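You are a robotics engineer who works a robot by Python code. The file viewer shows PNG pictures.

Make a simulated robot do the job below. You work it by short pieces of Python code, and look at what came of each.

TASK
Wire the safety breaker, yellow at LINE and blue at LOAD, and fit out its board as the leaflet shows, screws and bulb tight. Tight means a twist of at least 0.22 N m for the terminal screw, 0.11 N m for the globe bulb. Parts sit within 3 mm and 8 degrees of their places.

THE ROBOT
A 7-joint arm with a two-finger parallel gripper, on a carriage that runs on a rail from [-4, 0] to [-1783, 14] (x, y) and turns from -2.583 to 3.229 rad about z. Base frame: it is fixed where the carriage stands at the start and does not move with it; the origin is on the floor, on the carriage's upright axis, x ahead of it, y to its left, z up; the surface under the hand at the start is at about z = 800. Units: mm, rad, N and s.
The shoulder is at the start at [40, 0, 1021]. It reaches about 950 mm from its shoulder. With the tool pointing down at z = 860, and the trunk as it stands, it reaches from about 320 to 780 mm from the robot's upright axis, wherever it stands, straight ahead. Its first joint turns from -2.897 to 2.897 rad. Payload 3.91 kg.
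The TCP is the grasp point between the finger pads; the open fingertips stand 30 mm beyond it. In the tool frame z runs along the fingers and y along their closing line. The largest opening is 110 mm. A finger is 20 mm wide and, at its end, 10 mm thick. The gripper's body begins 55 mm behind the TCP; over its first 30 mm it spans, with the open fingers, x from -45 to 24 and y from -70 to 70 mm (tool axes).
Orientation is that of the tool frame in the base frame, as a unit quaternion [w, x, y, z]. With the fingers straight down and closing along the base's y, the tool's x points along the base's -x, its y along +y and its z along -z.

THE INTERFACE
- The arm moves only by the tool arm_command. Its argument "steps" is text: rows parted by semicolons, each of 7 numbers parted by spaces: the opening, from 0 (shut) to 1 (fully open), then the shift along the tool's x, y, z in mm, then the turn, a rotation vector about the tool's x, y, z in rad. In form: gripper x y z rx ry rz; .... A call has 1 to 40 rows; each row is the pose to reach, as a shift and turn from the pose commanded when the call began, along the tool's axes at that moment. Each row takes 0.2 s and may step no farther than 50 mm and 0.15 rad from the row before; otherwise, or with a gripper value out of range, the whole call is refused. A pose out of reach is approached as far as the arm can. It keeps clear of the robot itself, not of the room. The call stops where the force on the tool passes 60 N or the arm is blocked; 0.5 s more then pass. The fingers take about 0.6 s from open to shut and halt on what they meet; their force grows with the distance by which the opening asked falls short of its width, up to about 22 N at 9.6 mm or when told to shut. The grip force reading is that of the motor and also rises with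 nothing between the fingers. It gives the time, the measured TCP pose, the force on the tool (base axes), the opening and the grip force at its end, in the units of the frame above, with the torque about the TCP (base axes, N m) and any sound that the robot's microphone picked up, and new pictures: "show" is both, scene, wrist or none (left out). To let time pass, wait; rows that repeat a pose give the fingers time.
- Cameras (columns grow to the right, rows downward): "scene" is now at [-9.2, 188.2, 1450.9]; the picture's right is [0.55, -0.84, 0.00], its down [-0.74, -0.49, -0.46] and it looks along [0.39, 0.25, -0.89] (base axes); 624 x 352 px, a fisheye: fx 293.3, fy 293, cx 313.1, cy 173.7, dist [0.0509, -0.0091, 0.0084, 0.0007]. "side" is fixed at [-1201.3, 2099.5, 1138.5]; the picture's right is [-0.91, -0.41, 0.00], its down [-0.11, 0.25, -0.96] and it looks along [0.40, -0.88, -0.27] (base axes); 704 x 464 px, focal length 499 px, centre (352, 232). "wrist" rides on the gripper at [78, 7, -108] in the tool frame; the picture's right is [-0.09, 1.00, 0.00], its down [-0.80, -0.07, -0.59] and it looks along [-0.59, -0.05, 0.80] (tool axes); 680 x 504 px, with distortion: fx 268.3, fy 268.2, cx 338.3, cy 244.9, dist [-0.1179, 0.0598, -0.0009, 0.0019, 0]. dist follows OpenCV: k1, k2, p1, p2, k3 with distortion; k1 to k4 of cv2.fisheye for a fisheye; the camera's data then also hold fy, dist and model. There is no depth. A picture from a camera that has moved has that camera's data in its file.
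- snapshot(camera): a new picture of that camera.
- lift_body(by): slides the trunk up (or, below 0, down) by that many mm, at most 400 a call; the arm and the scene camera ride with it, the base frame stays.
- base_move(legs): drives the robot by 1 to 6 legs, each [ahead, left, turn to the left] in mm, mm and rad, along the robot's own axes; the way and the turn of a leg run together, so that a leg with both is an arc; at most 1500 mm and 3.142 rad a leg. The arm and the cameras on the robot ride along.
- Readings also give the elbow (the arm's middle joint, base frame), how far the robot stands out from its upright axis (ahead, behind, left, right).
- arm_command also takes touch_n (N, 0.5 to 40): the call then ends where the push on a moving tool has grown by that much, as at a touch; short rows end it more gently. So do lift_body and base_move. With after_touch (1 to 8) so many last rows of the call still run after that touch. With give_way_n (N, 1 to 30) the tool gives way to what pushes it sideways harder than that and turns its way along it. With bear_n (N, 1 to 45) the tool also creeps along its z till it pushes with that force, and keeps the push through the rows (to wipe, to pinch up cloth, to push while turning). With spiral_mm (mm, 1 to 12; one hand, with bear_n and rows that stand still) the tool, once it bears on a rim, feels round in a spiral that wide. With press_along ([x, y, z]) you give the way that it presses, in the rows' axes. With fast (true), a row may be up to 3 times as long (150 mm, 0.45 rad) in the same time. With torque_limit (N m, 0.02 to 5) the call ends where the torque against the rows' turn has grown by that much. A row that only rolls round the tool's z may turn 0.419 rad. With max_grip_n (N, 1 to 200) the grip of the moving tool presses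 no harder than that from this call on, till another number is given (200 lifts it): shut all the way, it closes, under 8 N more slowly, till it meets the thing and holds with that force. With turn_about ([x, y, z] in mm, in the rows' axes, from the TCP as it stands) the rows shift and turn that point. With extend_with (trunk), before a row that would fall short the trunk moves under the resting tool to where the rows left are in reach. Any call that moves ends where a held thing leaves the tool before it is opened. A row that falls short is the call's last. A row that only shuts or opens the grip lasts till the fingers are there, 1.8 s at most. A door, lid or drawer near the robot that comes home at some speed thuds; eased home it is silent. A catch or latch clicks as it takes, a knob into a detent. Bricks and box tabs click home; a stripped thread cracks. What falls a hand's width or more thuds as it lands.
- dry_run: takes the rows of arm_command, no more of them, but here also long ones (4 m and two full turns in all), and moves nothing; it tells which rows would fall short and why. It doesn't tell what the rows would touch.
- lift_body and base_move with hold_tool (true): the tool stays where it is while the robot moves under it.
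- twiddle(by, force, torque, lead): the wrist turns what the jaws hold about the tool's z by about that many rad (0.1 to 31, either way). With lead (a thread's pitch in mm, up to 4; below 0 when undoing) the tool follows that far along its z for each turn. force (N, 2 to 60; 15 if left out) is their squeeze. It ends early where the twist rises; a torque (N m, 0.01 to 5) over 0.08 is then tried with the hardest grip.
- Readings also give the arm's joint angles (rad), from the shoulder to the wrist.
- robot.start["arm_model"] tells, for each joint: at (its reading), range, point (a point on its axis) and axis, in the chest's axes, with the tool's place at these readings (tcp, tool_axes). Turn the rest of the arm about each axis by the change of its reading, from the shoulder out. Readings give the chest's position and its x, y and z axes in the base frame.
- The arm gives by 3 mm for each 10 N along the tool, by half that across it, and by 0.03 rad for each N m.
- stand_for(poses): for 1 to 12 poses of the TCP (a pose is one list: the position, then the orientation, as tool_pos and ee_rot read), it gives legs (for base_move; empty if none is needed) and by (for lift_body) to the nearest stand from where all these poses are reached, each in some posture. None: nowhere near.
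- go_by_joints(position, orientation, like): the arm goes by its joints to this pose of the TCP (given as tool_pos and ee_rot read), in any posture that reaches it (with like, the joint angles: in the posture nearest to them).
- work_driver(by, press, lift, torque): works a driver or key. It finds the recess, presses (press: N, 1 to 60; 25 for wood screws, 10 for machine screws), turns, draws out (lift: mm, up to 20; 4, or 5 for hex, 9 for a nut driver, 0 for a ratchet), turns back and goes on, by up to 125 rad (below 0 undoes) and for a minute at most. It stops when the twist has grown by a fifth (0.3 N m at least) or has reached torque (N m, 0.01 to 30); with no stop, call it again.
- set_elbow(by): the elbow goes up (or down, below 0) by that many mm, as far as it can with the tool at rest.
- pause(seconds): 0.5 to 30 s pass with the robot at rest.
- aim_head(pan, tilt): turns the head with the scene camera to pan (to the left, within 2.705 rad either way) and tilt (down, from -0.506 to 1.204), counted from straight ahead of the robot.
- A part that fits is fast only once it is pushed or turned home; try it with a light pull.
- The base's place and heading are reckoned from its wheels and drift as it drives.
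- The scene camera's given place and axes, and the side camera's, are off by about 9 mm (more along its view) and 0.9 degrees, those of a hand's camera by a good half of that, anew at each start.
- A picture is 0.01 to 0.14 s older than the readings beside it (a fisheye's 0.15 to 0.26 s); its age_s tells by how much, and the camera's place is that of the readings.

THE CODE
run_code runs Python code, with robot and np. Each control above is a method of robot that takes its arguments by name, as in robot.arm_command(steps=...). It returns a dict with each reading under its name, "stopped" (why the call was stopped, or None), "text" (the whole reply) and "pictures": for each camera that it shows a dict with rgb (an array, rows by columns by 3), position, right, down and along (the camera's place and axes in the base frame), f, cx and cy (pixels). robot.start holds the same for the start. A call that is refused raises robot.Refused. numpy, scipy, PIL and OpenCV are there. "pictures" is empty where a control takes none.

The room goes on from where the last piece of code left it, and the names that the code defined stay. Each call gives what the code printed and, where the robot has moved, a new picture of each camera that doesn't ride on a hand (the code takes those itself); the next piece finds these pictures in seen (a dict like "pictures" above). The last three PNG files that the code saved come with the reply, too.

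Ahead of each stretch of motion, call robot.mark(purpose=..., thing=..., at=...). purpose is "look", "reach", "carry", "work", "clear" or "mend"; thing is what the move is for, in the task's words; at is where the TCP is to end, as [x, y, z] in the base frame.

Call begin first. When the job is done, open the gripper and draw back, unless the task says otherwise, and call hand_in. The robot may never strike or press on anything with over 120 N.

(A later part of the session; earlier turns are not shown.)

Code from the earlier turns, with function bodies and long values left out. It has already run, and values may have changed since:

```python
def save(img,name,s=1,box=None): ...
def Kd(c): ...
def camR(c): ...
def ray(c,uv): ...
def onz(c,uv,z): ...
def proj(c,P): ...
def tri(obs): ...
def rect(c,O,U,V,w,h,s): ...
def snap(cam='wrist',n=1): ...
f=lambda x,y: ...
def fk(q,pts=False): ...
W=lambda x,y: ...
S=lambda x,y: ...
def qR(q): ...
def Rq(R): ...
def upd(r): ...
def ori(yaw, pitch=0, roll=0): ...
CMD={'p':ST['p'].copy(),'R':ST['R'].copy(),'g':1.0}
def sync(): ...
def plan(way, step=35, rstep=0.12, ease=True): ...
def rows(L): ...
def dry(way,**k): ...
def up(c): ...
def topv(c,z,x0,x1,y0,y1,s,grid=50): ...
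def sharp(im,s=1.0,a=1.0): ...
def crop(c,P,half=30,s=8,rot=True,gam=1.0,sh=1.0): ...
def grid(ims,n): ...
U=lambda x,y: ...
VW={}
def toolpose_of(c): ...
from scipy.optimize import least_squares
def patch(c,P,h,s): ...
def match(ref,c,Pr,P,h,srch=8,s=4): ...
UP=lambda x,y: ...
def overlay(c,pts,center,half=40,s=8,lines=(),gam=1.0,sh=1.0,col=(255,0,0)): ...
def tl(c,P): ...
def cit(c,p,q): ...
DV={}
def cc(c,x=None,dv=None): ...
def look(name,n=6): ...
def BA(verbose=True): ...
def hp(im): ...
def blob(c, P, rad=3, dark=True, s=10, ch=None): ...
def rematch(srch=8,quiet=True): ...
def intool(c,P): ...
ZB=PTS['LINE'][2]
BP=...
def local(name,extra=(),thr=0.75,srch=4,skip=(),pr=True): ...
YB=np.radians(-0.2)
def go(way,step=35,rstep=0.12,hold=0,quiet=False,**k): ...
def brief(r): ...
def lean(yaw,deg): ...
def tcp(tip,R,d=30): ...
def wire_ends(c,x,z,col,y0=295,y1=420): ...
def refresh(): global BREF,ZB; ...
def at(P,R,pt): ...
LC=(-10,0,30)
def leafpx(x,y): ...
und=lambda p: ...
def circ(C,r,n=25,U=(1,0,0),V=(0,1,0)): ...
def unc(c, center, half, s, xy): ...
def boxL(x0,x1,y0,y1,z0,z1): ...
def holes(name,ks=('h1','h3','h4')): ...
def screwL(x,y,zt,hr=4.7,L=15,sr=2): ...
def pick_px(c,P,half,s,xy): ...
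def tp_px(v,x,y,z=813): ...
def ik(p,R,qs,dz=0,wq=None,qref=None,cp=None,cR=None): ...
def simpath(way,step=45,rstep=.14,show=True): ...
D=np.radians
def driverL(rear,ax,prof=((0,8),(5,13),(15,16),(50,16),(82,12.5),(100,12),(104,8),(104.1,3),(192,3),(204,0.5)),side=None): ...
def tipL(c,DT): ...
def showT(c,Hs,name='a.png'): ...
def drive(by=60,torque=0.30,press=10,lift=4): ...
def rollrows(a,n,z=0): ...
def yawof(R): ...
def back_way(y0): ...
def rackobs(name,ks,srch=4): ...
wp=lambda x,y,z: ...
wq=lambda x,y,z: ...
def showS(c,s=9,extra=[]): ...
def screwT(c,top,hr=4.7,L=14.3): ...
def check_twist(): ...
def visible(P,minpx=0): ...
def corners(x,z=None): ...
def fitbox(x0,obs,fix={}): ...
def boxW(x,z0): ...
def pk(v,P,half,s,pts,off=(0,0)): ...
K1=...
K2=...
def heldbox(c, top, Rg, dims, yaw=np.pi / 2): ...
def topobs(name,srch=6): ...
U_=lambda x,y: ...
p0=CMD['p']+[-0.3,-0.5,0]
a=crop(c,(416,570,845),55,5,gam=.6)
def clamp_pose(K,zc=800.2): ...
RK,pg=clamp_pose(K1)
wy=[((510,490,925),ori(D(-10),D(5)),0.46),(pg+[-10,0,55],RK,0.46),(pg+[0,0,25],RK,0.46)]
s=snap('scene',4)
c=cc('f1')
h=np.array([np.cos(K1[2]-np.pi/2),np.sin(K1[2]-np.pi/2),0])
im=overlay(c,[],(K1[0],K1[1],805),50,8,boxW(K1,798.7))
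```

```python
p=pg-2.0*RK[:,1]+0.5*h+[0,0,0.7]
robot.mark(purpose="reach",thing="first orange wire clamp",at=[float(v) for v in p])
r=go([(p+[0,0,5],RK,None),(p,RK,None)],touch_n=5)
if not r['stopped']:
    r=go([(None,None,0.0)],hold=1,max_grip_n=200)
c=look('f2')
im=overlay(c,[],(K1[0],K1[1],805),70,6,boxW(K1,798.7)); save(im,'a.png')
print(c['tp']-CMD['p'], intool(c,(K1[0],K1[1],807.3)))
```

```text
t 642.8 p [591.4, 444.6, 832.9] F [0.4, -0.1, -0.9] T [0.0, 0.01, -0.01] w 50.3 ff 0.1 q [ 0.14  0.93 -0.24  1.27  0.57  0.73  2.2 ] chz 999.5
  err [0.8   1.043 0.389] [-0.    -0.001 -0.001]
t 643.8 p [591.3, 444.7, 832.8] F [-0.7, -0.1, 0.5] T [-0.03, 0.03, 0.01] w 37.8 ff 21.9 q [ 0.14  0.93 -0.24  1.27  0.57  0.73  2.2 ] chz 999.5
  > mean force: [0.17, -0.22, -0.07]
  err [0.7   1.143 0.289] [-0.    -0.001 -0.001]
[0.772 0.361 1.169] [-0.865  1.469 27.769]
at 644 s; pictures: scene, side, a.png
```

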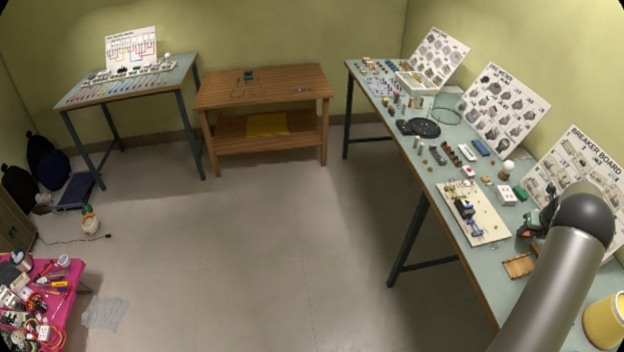

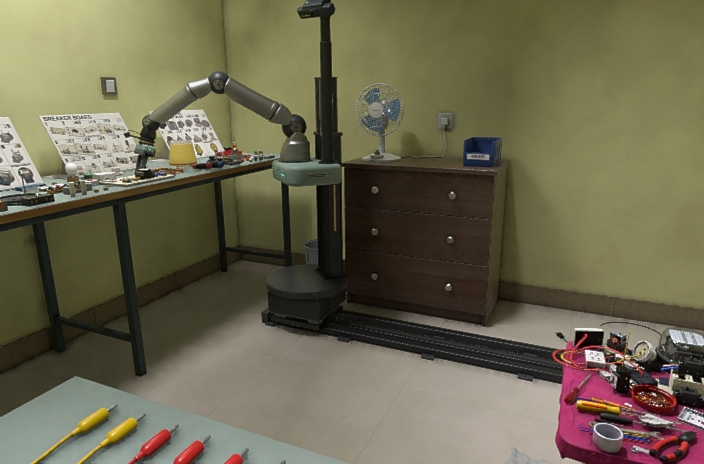

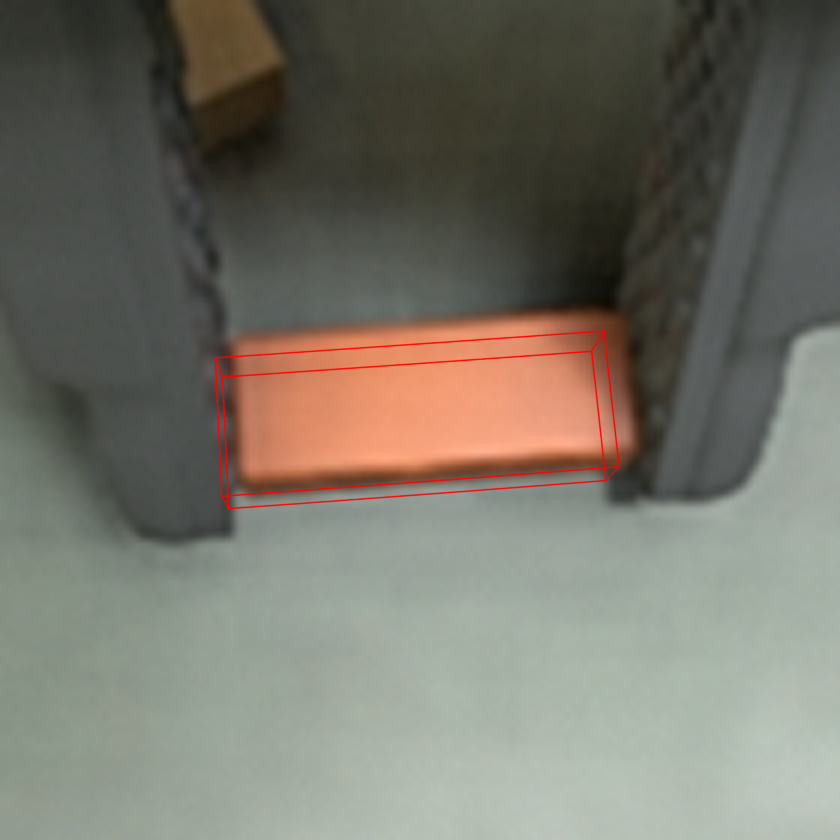

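```python
P=(K1[0],K1[1],805)
x=fitbox(K1,[pk('f2',P,70,6,[(230,341),(625,310),(637,458),(243,487)])],fix={3:38.0,4:13.5})
c=cc('f2'); top=intool(c,(x[0],x[1],x[5])); print(top)
x=fitbox(K1,[pk('f2',P,70,6,[(230,341),(625,310),(637,458),(243,487)])],fix={5:807.3})
top=intool(c,(x[0],x[1],x[5])); print(top)
RS=lean(-90,-20)
for P in [(416.7,681,831),(416.0,491,831)]:
    print(at(P,RS,top), visible(P)[:6])
print(dry([(CMD['p']+[0,0,50],None,None),(at((416.7,681,880),RS,top),RS,None),(at((416.7,681,831),RS,top),RS,None)])['text'])
```

```text
box [594.3 451.4] yaw -23.7 LWz [ 38.   13.5 809.7] rms 0.54
[-0.677 -0.345 25.247]
box [593.9 451. ] yaw -23.7 LWz [ 38.3  14.5 807.3] rms 0.32
[-1.988 -0.5   27.36 ]
[417.174 673.509 857.39 ] [('K3', 142, 305, 102), ('M3', 146, 406, 126), ('K2', 148, 306, 103), ('G2', 149, 317, 197), ('G3', 150, 315, 169), ('I2', 150, 346, 169)]
[416.474 483.509 857.39 ] [('e7', 108, 317, 113), ('e5', 109, 316, 112), ('e6', 109, 315, 111), ('e4', 112, 317, 101), ('W6', 114, 343, 114), ('W5', 118, 340, 111)]
13 every row is in reach
every row is in reach
at 644 s; pictures: scene, side
```

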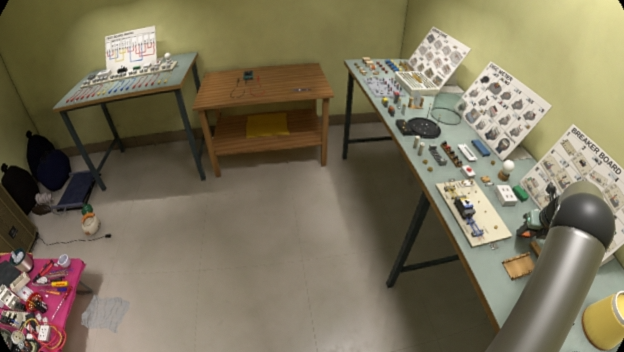

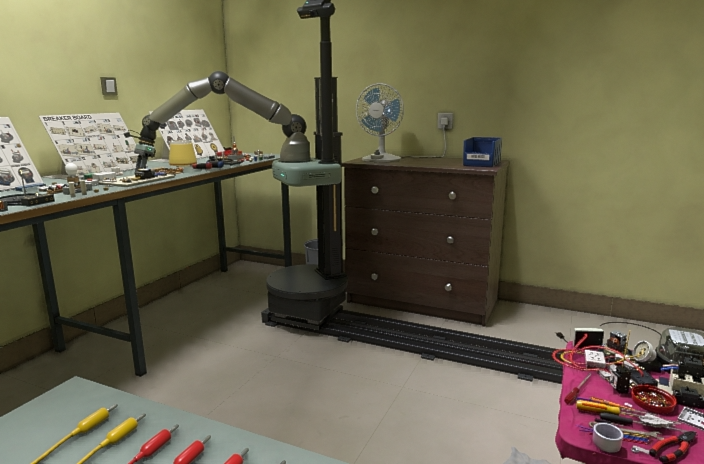

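```python
topK=np.array([-1.4,-0.4,26.4]); SL=np.array([416.7,681,831.]); SB=np.array([416.0,491,831.])
pe=at(SL,RS,topK)
robot.mark(purpose="carry",thing="first orange wire clamp",at=[float(v) for v in pe])
p0=CMD['p'].copy()
r=go([(p0+[0,0,12],None,None),(p0+[-15,15,45],None,None),(pe+[45,-65,42],RS,None),(pe+[8,-24,24],RS,None),(pe+[0,-17,17],RS,None),(pe+[0,-16,16],RS,None)])
c=look('f3'); c=local('f3')
save(c['rgb'],'a.png',2)
sad=lambda S:boxW(np.array([S[0],S[1],YB,38,14,822.5]),810.1)
im=overlay(c,[SL+[-15.75,0,-3],SL+[15.75,0,-3]],SL+[0,-8,0],70,7,sad(SL)+heldbox(c,topK,RS,(38,13.5,8.5),0)); save(im,'b.png')
```

```text
t 646.9 p [415.6, 657.2, 871.3] F [-0.5, 0.0, 0.0] T [0.02, 0.01, -0.04] w 37.8 ff 21.8 q [-0.2   0.99 -0.2   1.02  0.47  0.9   2.29] chz 999.5
  err [-1.473 -0.085 -0.987] [0.001 0.    0.002]
f3 dv [-0.     0.    -0.    -0.209 -0.728 -0.327] {'FUSE': 0.1, 'cFL': 0.1} tp [415.922 657.06  872.022] tp-cmd [-1.151 -0.224 -0.265] rot [-0.041  0.13   0.211]
at 647 s; pictures: scene, side, a.png, b.png
```

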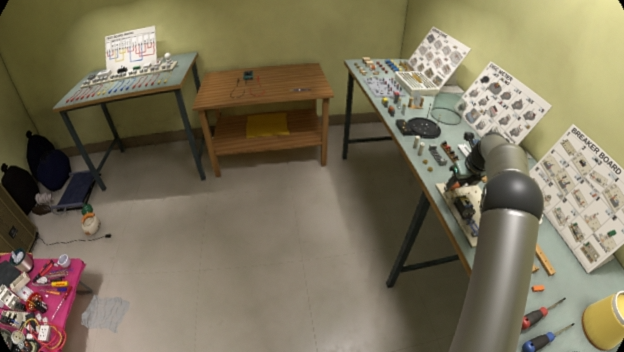

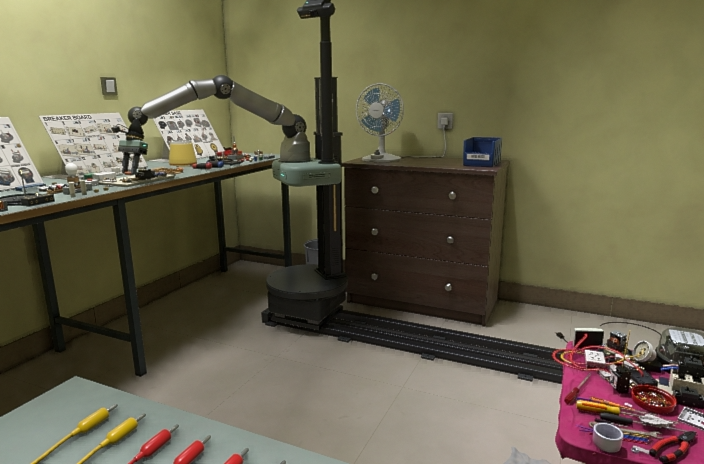

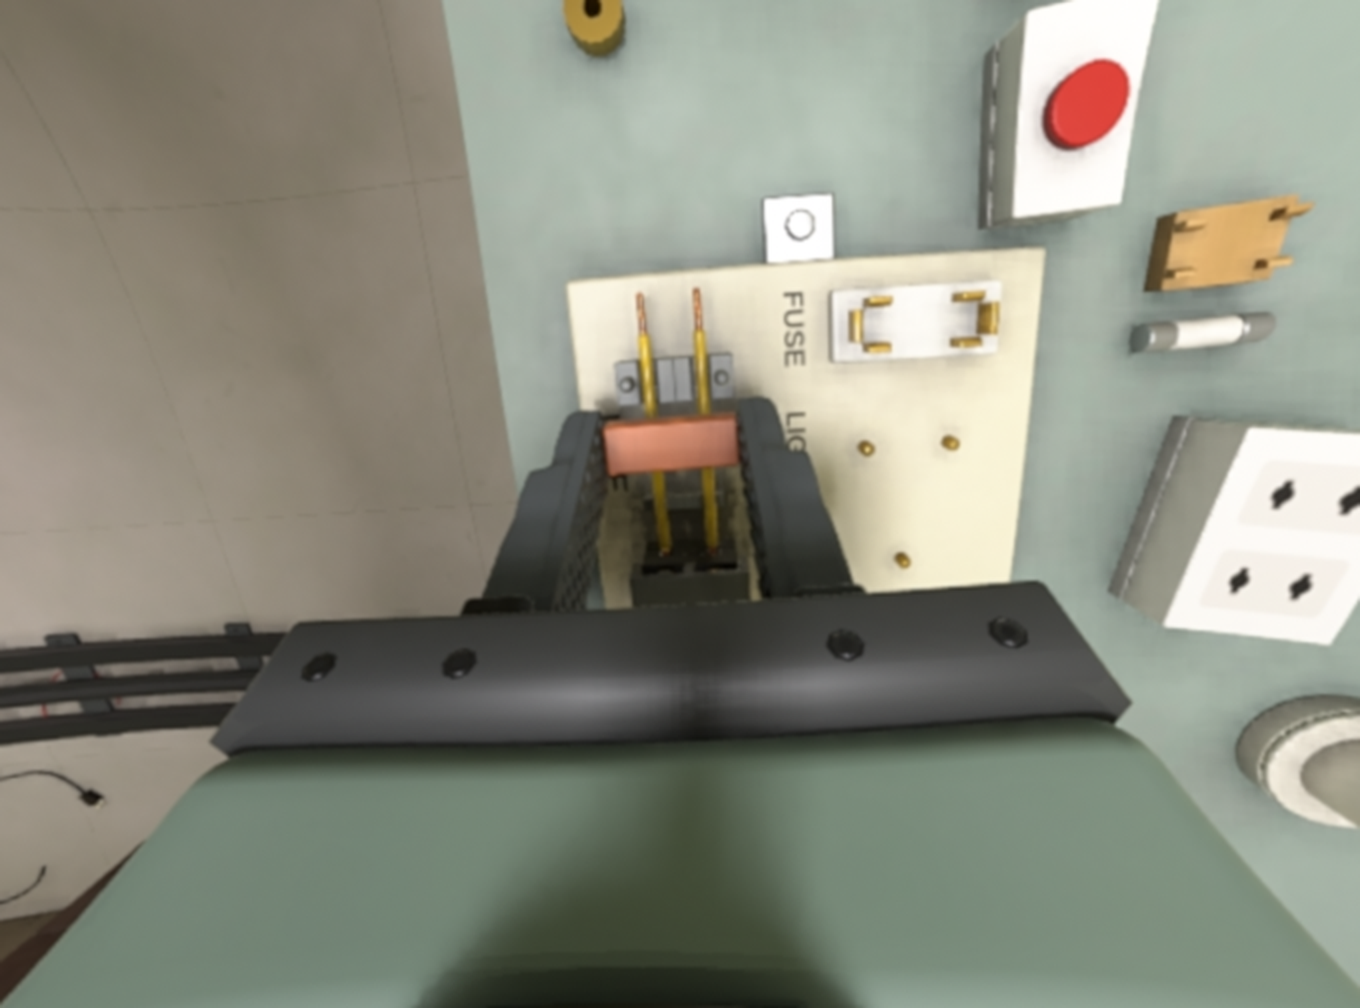

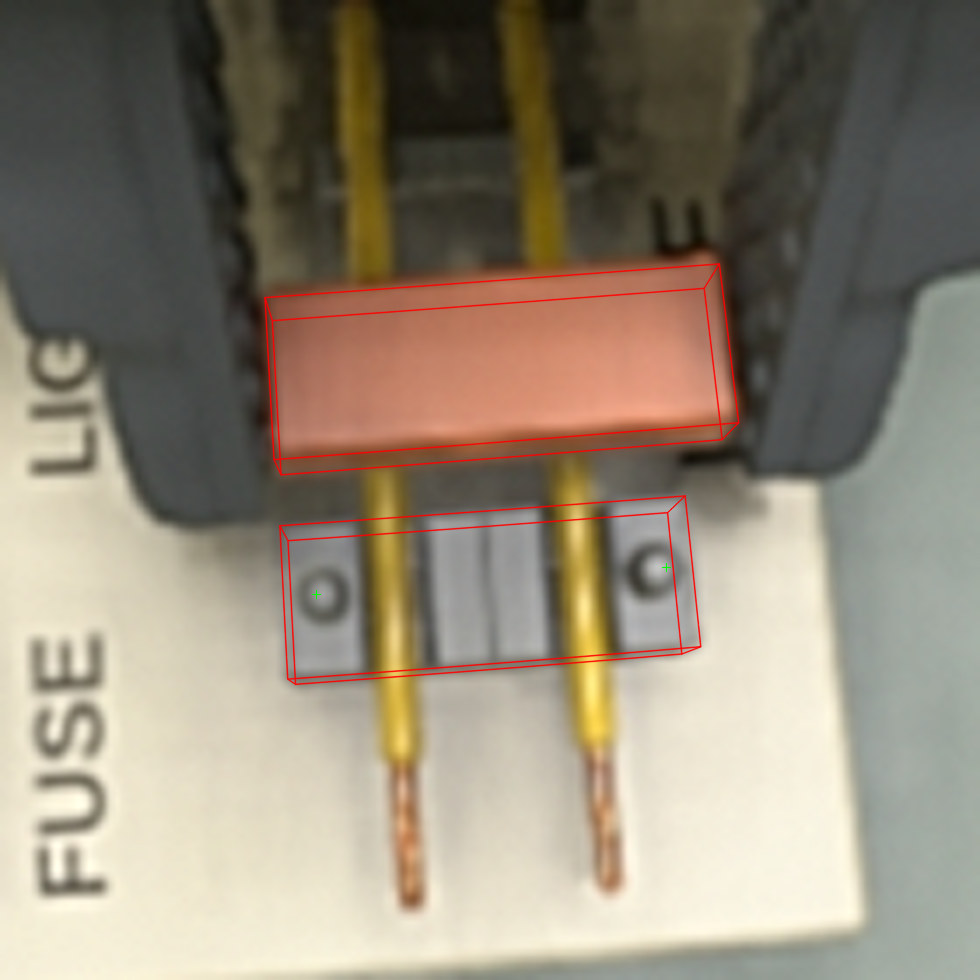

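```python
topK=np.array([-2.0,-0.4,26.5])
pins=[onz(c,unc(c,SL+[0,-8,0],70,7,xy),826) for xy in [(322,597),(655,572)]]; print(pins)
SL[:2]=np.mean(pins,0)[:2]; off=c['tp']-CMD['p']
pe=at(SL,RS,topK)-off*0.8
r=go([(pe+[0,-2,10],RS,None),(pe+[0,0,8.5],RS,None),(pe+[0,0,8],RS,None)])
c=look('f4'); c=local('f4')
print('clamp top',tl(c,topK),'target',SL)
im=overlay(c,[SL+[-15.75,0,-3],SL+[15.75,0,-3]],SL+[0,0,0],70,7,sad(SL)+heldbox(c,topK,RS,(38,13.5,8.5),0)); save(im,'b.png')
```

```text
[array([431.992, 681.105, 826.   ]), array([401.695, 681.236, 826.   ])]
t 647.8 p [418.9, 674.4, 864.0] F [-1.2, -0.9, -0.7] T [-0.06, -0.01, 0.01] w 37.8 ff 21.8 q [-0.2   1.05 -0.2   0.92  0.46  0.94  2.32] chz 999.5
  err [ 0.761  0.235 -0.798] [-0.002  0.003  0.003]
f4 dv [-0.     0.     0.    -2.116 -1.628  0.156] {'cFL': 0.1} tp [418.321 673.296 863.411] tp-cmd [ 0.182 -0.869 -1.387] rot [-0.067  0.014  0.104]
clamp top [417.927 680.451 837.817] target [416.843 681.171 831.   ]
at 648 s; pictures: scene, side, b.png
```

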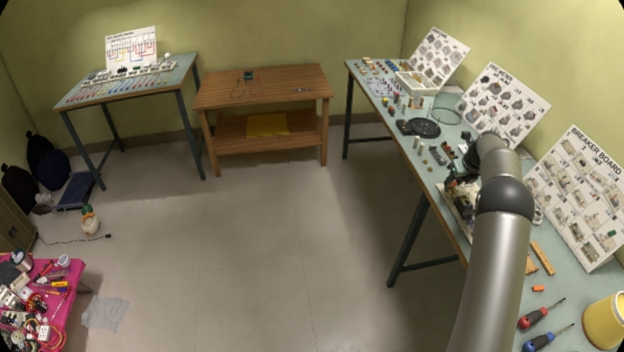

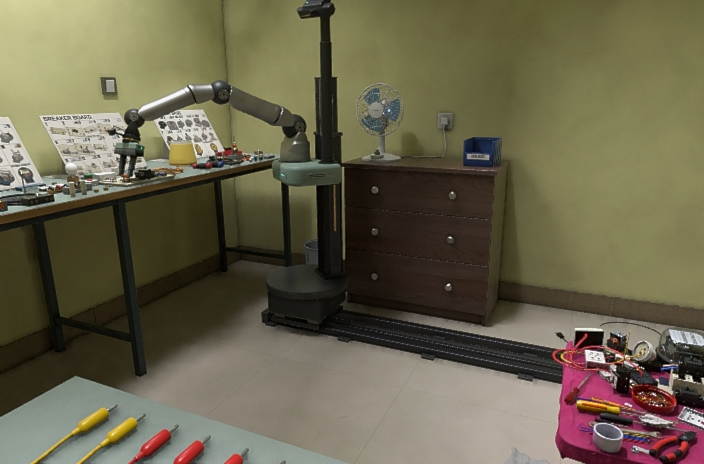

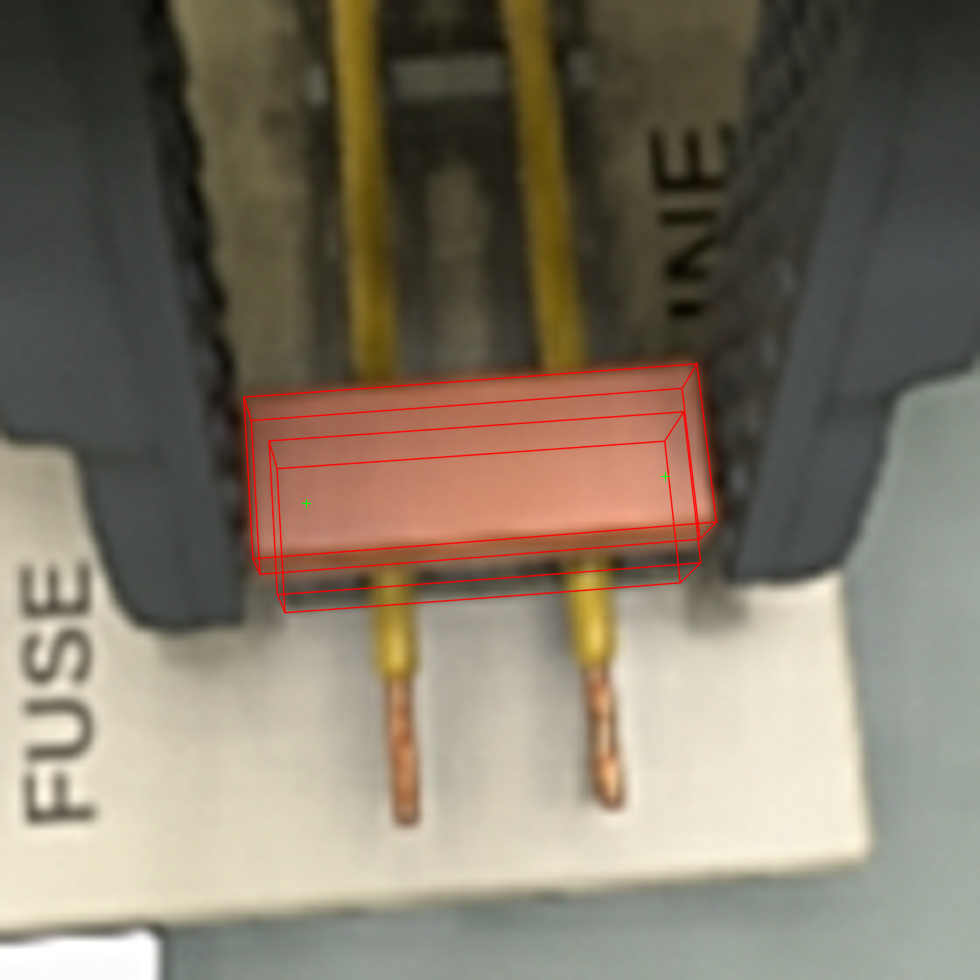

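```python
print(BP)
def relto(name,ref,pts,srch=4,thr=0.7,pr=True):
    DV[name]=np.zeros(6); cr=cc(ref)
    for it in range(3):
        c=cc(name); ob=[]
        for k,(x,y,z,hh) in enumerate(pts):
            P=np.array([x,y,z],float); o,m=match(cr,c,P,P,hh,srch)
            if m>thr: ob.append((k,P,o,m))
        def res(d):
            c=cc(name,None,d); return np.concatenate([d[:3]/0.002,d[3:]/1.0]+[(proj(c,P)-o)/0.3 for k,P,o,m in ob])
        s=least_squares(res,DV[name],loss='soft_l1',x_scale=[.002]*3+[1]*3); DV[name]=s.x
    c=cc(name)
    if pr: print(name,'dv',s.x,{k:(round(float(np.linalg.norm(proj(c,P)-o)),1),round(m,2)) for k,P,o,m in ob},'tp',c['tp'],'tp-cmd',c['tp']-VW[name]['cmd'])
    return c
save(topv(cc('f3'),810.1,370,660,560,800,4),'a.png')
```

```text
{'LINE': (np.float64(391.37824954730684), np.float64(655.8889191970584), 13), 'LOAD': (np.float64(390.47877631963837), np.float64(517.2363343724287), 13), 'LAMP': (np.float64(456.7132791957751), np.float64(498.06505053751624), 12), 'SOCKET': (np.float64(456.9975873550571), np.float64(585.8670691181331), 14), 'LIGHT': (np.float64(457.60267505032425), np.float64(651.5610325340368), 12), 'FUSE': (np.float64(457.22749842158123), np.float64(693.5534171107431), 10), 'cFR': (np.float64(381.354734431268), np.float64(457.29981567999226), 7), 'cFL': (np.float64(382.6508952860706), np.float64(716.0774119374884), 7)}
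at 648 s; pictures: a.png
```

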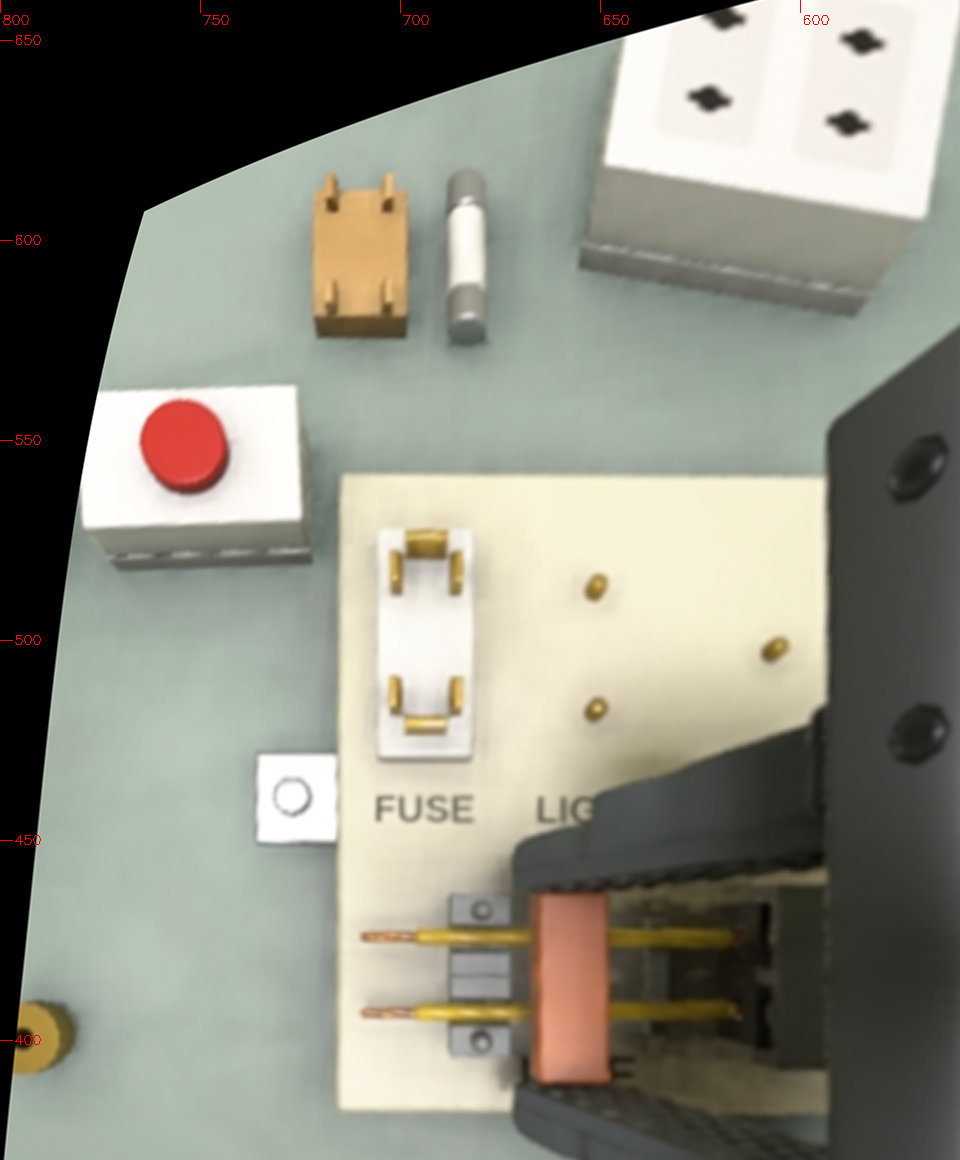

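```python
LMK=[(457.2,693.5,ZB,10),(382.6,716,ZB,7),(541,714.5,ZB,6),(483,651,812,5),(513,651,812,5),(461,727,ZB,10),(427,703,821,6),(408,703,821,6)]
c=relto('f4','f3',LMK)
print('clamp top',tl(c,topK),'target',SL)
print(visible((602,683,803)))
ims=[crop(cc(n),(600,695,803),30,6) for n,_,_,_ in visible((602,683,803)) if n in('w1','w2','w3','A','B','D')]
s=robot.start['pictures']['scene']; ims.append(crop(s,(600,695,803),20,9,rot=False))
save(np.hstack(ims),'a.png')
```

```text
f4 dv [-0.    -0.     0.002 -2.096 -1.617  0.763] {0: (0.1, 0.77), 1: (0.1, 1.0), 2: (0.1, 0.99), 3: (0.1, 0.98), 4: (0.2, 0.99), 5: (0.9, 0.98), 6: (0.6, 0.97), 7: (0.5, 0.96)} tp [418.342 673.308 864.018] tp-cmd [ 0.203 -0.857 -0.779]
clamp top [417.95  680.458 838.423] target [416.843 681.171 831.   ]
[('e2', 205, 424, 243), ('e1', 215, 420, 224), ('G2', 243, 609, 175), ('G3', 244, 612, 149), ('G4', 245, 611, 150), ('G', 247, 598, 177), ('I2', 256, 643, 149), ('f4', 257, 599, 190), ('K4', 259, 597, 58), ('I', 261, 624, 177), ('f3', 263, 598, 166), ('G5', 277, 553, 167), ('M3', 283, 604, 222), ('M2', 286, 596, 218), ('I3', 287, 566, 169), ('M', 292, 588, 212), ('d4', 298, 143, 252), ('d3', 308, 151, 239), ('M4', 315, 560, 195), ('A', 322, 416, 288), ('d5', 322, 161, 217), ('V2', 328, 604, 280), ('V3', 331, 597, 280), ('V4', 331, 599, 280), ('W2', 338, 192, 287), ('W3', 339, 189, 286), ('W4', 339, 189, 287), ('W6', 340, 191, 269), ('V', 342, 584, 264), ('e7', 342, 181, 265), ('W5', 343, 192, 266), ('e4', 343, 182, 260), ('e5', 343, 181, 265), ('e6', 343, 181, 265), ('W', 344, 192, 280), ('e3', 348, 185, 254), ('W7', 360, 204, 245), ('e8', 365, 198, 234), ('P4', 392, 187, 153), ('Q2', 393, 164, 118), ('P3', 396, 192, 163), ('P6', 408, 428, 231), ('a3', 409, 172, 165), ('P5', 411, 414, 241), ('b2',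 417, 161, 164), ('P2', 422, 390, 247), ('Q', 427, 425, 238), ('P', 432, 391, 241), ('a2', 433, 427, 242), ('b3', 435, 440, 247), ('a1', 437, 429, 241), ('w2', 464, 466, 182), ('c1', 471, 429, 232)]
at 648 s; pictures: a.png
```

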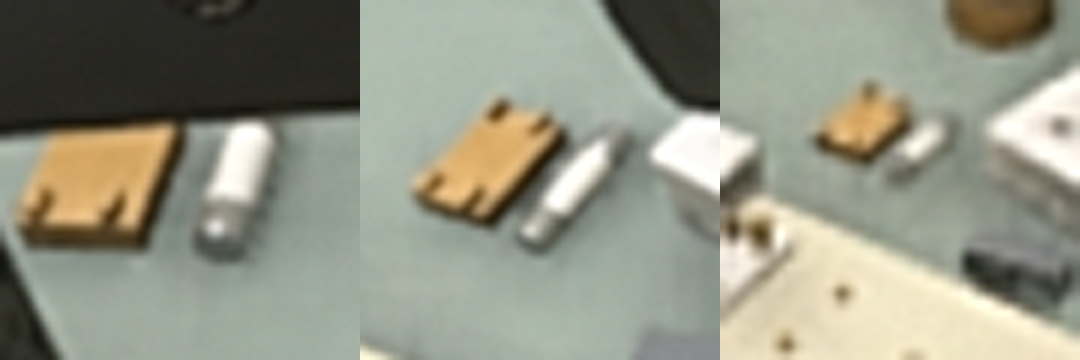

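```python
d=SL-tl(c,topK); pe=CMD['p']+d
robot.mark(purpose="work",thing="first orange wire clamp",at=[float(v) for v in pe])
r=go([(pe+[0,0,7],None,None),(pe+[0,0,5],None,None),(pe+[0,0,3],None,None),(pe+[0,0,1],None,None),(pe+[0,0,-1],None,None),(pe+[0,0,-3],None,None)],touch_n=6)
c=look('f5'); c=relto('f5','f3',LMK)
print('clamp top',tl(c,topK),'target',SL, CMD['p']-pe)
im=overlay(c,[SL+[-15.75,0,-3],SL+[15.75,0,-3]],SL+[0,0,0],70,7,sad(SL)+heldbox(c,topK,RS,(38,13.5,8.5),0)); save(im,'b.png')
```

```text
t 649.2 p [417.2, 673.3, 855.3] F [0.4, -1.2, 3.2] T [-0.02, -0.02, 0.0] w 37.8 ff 21.9 q [-0.21  1.06 -0.2   0.92  0.46  0.92  2.32] chz 999.6
  > heard: snap
  err [ 0.168 -1.578  0.925] [ 0.001 -0.     0.005]
f5 dv [-0.    -0.     0.001 -0.47  -0.447  0.625] {0: (0.1, 0.84), 1: (0.1, 1.0), 2: (0.1, 0.99), 3: (0.1, 0.98), 4: (0.1, 0.99), 5: (0.9, 0.98), 6: (0.8, 0.98), 7: (0.4, 0.97)} tp [417.063 673.31  857.077] tp-cmd [ 0.031 -1.567  2.702]
clamp top [416.634 680.473 831.486] target [416.843 681.171 831.   ] [ 0.  0. -3.]
at 649 s; pictures: scene, side, b.png
```

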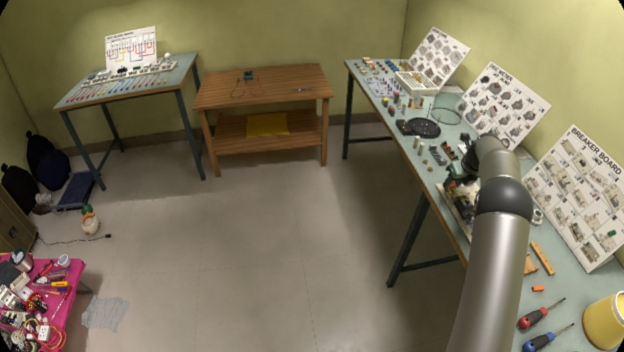

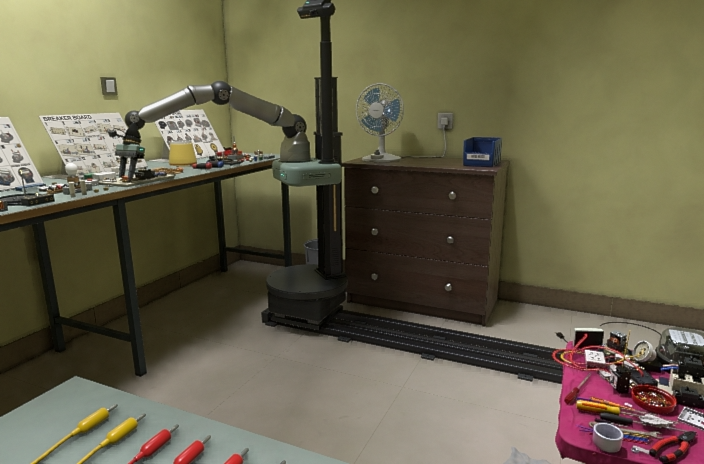

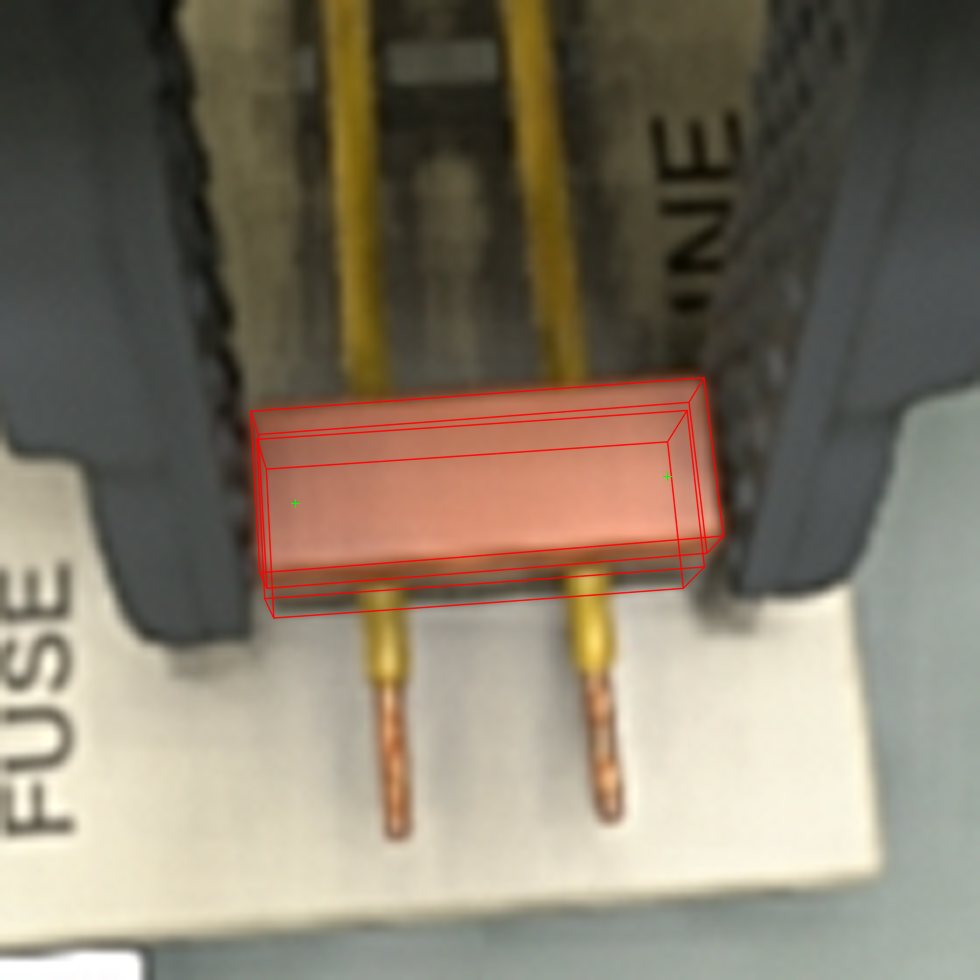

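```python
p0=CMD['p'].copy()
r=go([(p0+[0,-0.5,-2],None,None),(p0+[0,-0.5,-4],None,None)],hold=1)
c=look('f6'); c=relto('f6','f3',LMK); print('clamp top',tl(c,topK))
robot.mark(purpose="clear",thing="first orange wire clamp",at=[float(v) for v in p0+[0,0,2.5]])
r=go([(p0+[0,-1,2.5],None,None),(None,None,0.45)],hold=0)
c=look('f7'); c=relto('f7','f3',LMK)
im=overlay(c,[],SL+[0,0,0],70,7,boxW(np.array([SL[0],SL[1],YB,38,13.5,831]),822.5)); save(im,'b.png')
save(topv(cc('c1'),807,440,660,150,450,3),'a.png')
```

```text
t 649.9 p [417.2, 673.2, 855.3] F [-1.4, -1.2, 12.2] T [-0.08, 0.05, 0.0] w 37.8 ff 22.0 q [-0.2   1.06 -0.2   0.92  0.47  0.92  2.32] chz 999.7
  err [ 0.168 -1.178  4.925] [0.001 0.    0.002]
f6 dv [ 0.    -0.     0.    -0.758  0.857  0.653] {0: (0.1, 0.84), 1: (0.1, 1.0), 2: (0.1, 0.99), 3: (0.1, 0.98), 4: (0.2, 0.99), 5: (0.9, 0.98), 6: (0.9, 0.98), 7: (0.4, 0.97)} tp [417.046 673.235 857.034] tp-cmd [ 0.014 -1.143  6.659]
clamp top [416.641 680.452 831.457]
t 650.6 p [417.3, 673.2, 855.1] F [0.0, 0.5, 0.5] T [0.0, 0.02, -0.01] w 49.8 ff 0.0 q [-0.21  1.06 -0.2   0.92  0.46  0.92  2.32] chz 998.5
  err [ 0.268 -0.678 -1.775] [-0.001 -0.001  0.003]
f7 dv [ 0.    -0.001  0.001 -0.507 -0.637  1.665] {1: (0.1, 1.0), 2: (0.4, 1.0), 3: (0.4, 0.93), 4: (0.2, 0.99), 5: (0.8, 0.99), 6: (0.6, 0.97), 7: (0.5, 0.97)} tp [417.04  673.13  856.785] tp-cmd [ 0.008 -0.748 -0.09 ]
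at 651 s; pictures: scene, side, b.png, a.png
```

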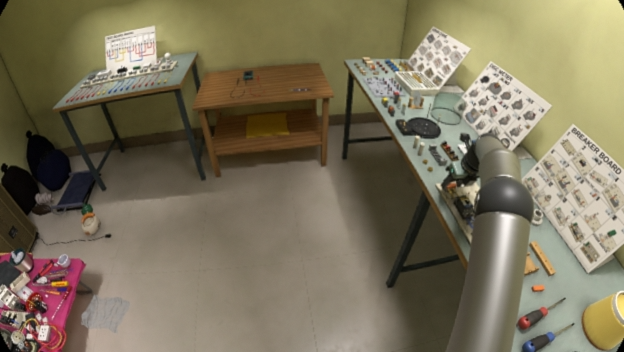

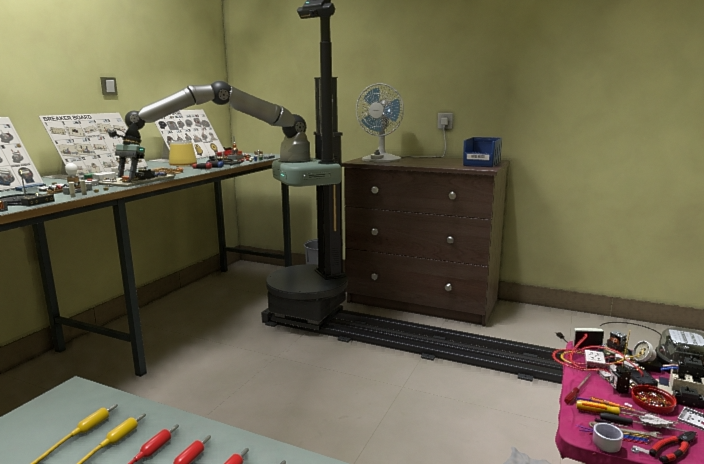

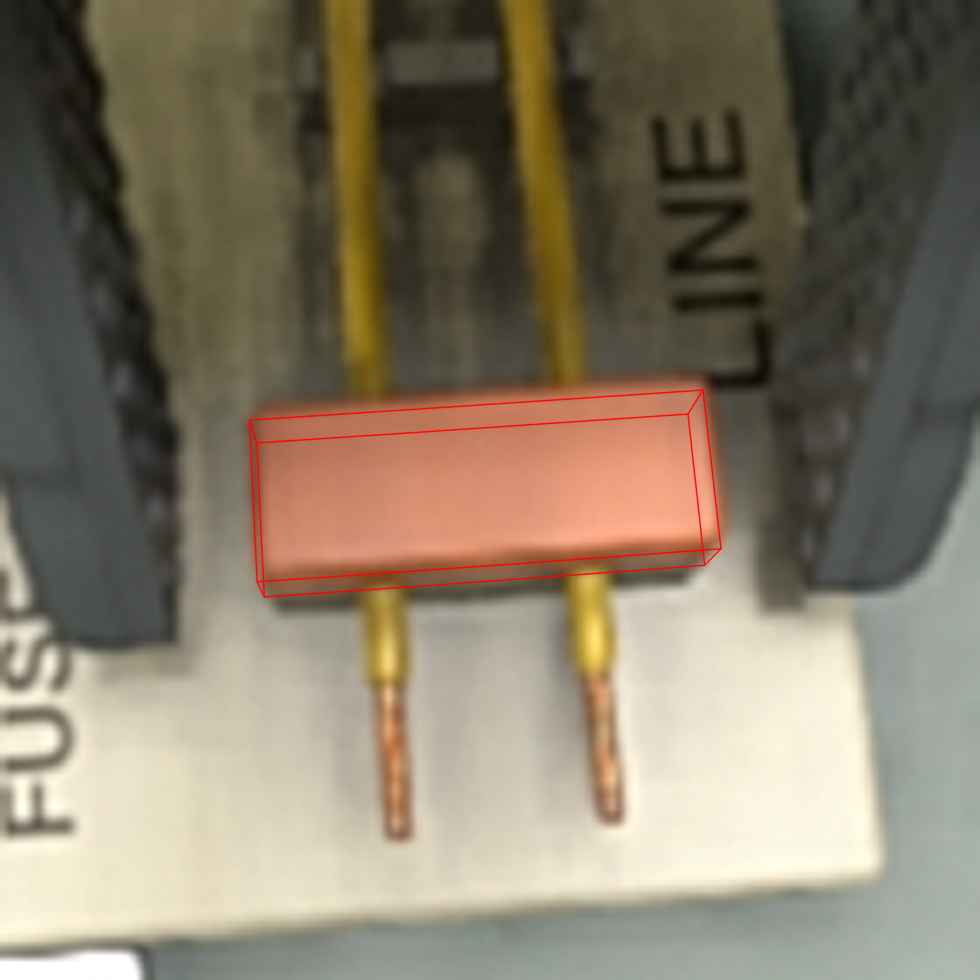

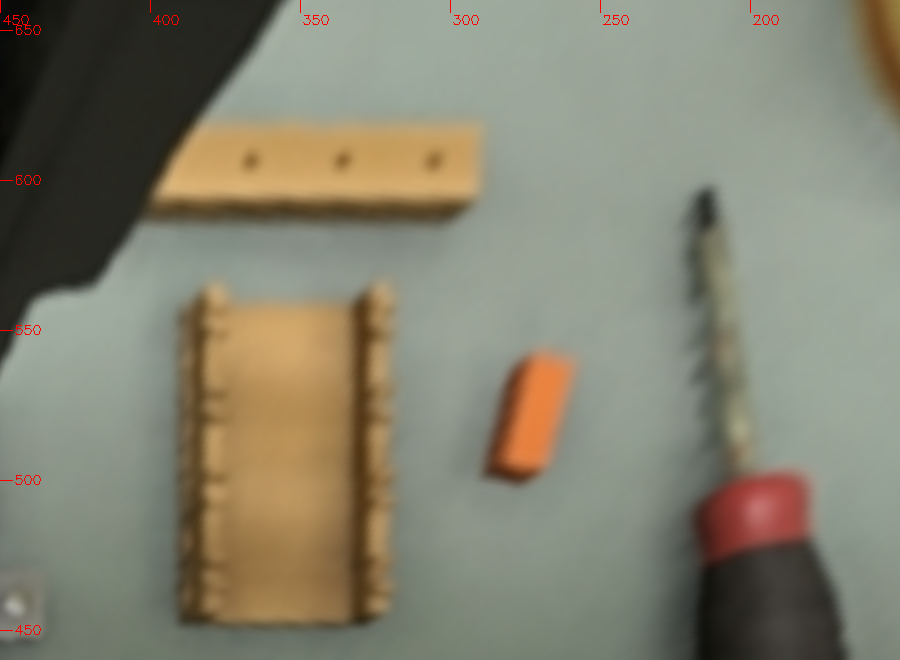

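```python
RK2,pg2=clamp_pose(K2)
robot.mark(purpose="reach",thing="second orange wire clamp",at=[float(v) for v in pg2])
p0=CMD['p'].copy()
r=go([(p0+[0,0,18],None,None),(p0+[20,-10,48],None,None),(np.array([490,540,910]),None,None),(pg2+[0,25,55],RK2,None),(pg2+[0,3,24],RK2,None),(pg2+[0,0,17],RK2,None),(pg2+[0,0,16],RK2,None)],step=42)
c=look('g1')
im=overlay(c,[],(K2[0],K2[1],805),70,6,boxW(np.r_[K2[:5],807.3],798.7)); save(im,'a.png')
print(c['tp']-CMD['p'], intool(c,(K2[0],K2[1],807.3)))
```

```text
t 654.2 p [520.0, 264.9, 847.2] F [-0.4, -0.9, 0.3] T [0.0, 0.0, -0.01] w 49.8 ff 0.1 q [ 0.42  0.6  -0.13  1.85  0.67  0.6   1.63] chz 997.6
  err [ 0.868 -0.313 -0.611] [0.001 0.003 0.002]
[ 1.448 -0.647 -0.817] [-4.939 -1.514 40.427]
at 654 s; pictures: scene, side, a.png
```

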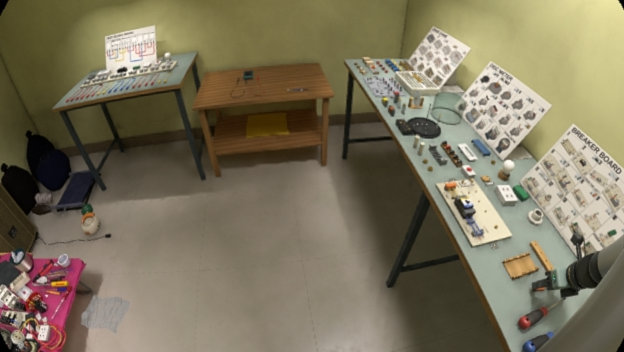

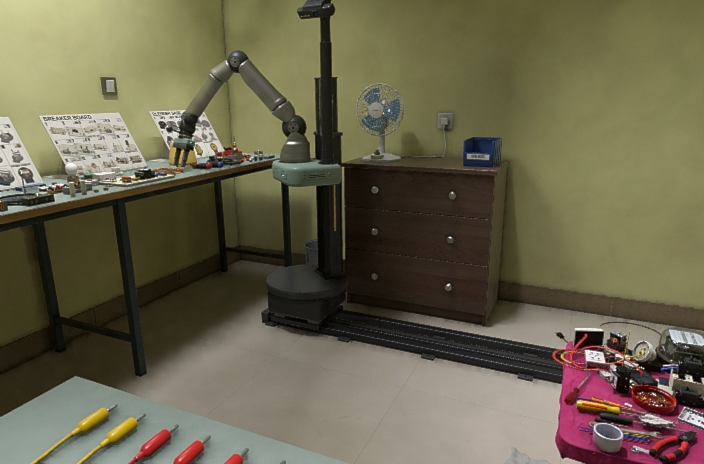

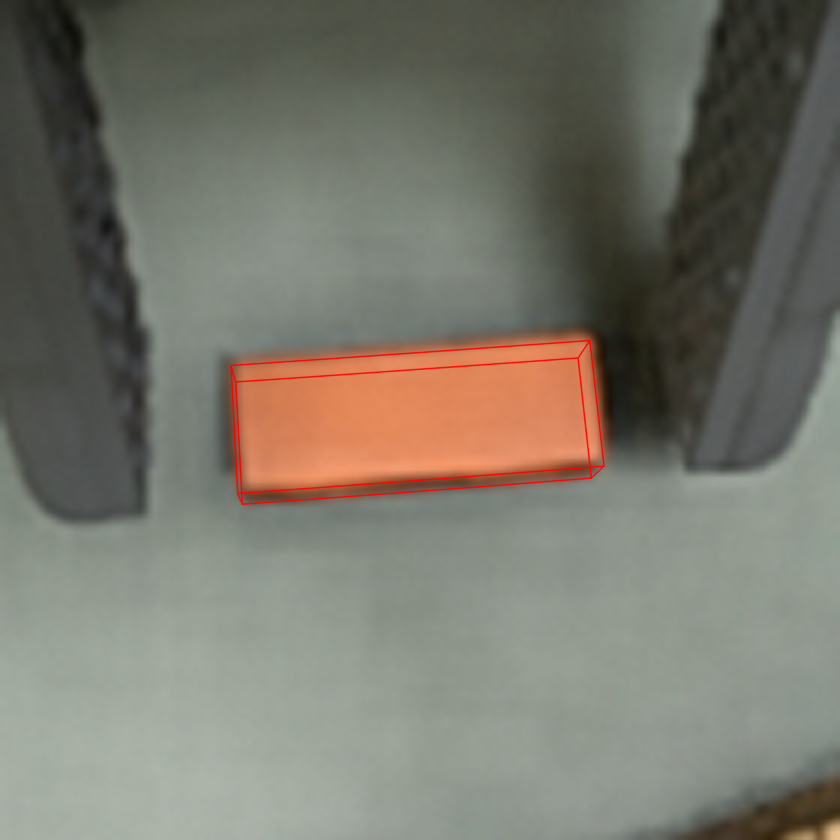

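```python
p=pg2-1.0*RK2[:,1]+[0,0,0.4]
r=go([(p+[0,0,5],RK2,None),(p,RK2,None)],touch_n=5)
assert not r['stopped']
r=go([(None,None,0.0)],hold=1)
c=look('g2'); print(c['tp']-CMD['p'], intool(c,(K2[0],K2[1],807.3)))
assert 36<r['gripper_width']<39
pe=at(SB,RS,topK)
robot.mark(purpose="carry",thing="second orange wire clamp",at=[float(v) for v in pe])
p0=CMD['p'].copy()
r=go([(p0+[0,0,12],None,None),(p0+[-8,15,42],None,None),(pe+[22,-65,28],RS,None),(pe+[4,-26,19],RS,None),(pe+[0,-17,16.5],RS,None),(pe+[0,-16,16],RS,None)])
c=look('g3'); c=local('g3')
save(c['rgb'],'a.png',2)
im=overlay(c,[SB+[-15.2,0,-5],SB+[15.2,0,-5]],SB+[0,-8,0],70,7,sad(SB)+heldbox(c,topK,RS,(38,13.5,8.5),0)); save(im,'b.png')
```

```text
t 655.3 p [518.8, 266.0, 831.4] F [0.4, -0.1, 0.3] T [-0.02, -0.02, 0.01] w 49.8 ff 0.0 q [ 0.43  0.62 -0.11  1.86  0.69  0.57  1.61] chz 997.6
  err [ 0.633  0.524 -0.811] [0.001 0.    0.001]
t 656.0 p [518.8, 266.0, 831.2] F [-0.2, -0.7, 0.4] T [-0.03, 0.02, 0.04] w 37.6 ff 22.2 q [ 0.43  0.62 -0.11  1.86  0.69  0.57  1.61] chz 997.6
  > mean force: [0.23, 0.54, 0.16]
  err [ 0.633  0.524 -1.011] [0.001 0.    0.001]
[ 0.282 -0.659 -0.375] [ 0.542  0.611 26.278]
t 658.5 p [417.7, 469.2, 871.6] F [-0.1, 0.9, -0.6] T [-0.02, 0.01, -0.01] w 37.6 ff 22.5 q [ 0.01  0.62 -0.12  1.71  0.55  0.65  1.91] chz 997.6
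  err [ 1.325  1.386 -0.986] [-0.005  0.006  0.002]
g3 dv [-0.     0.    -0.    -0.066 -1.569  0.095] {'LOAD': 0.0, 'LAMP': 0.1} tp [418.298 467.042 872.553] tp-cmd [ 1.923 -0.773 -0.033] rot [-0.161  0.369  0.169]
at 659 s; pictures: scene, side, a.png, b.png
```

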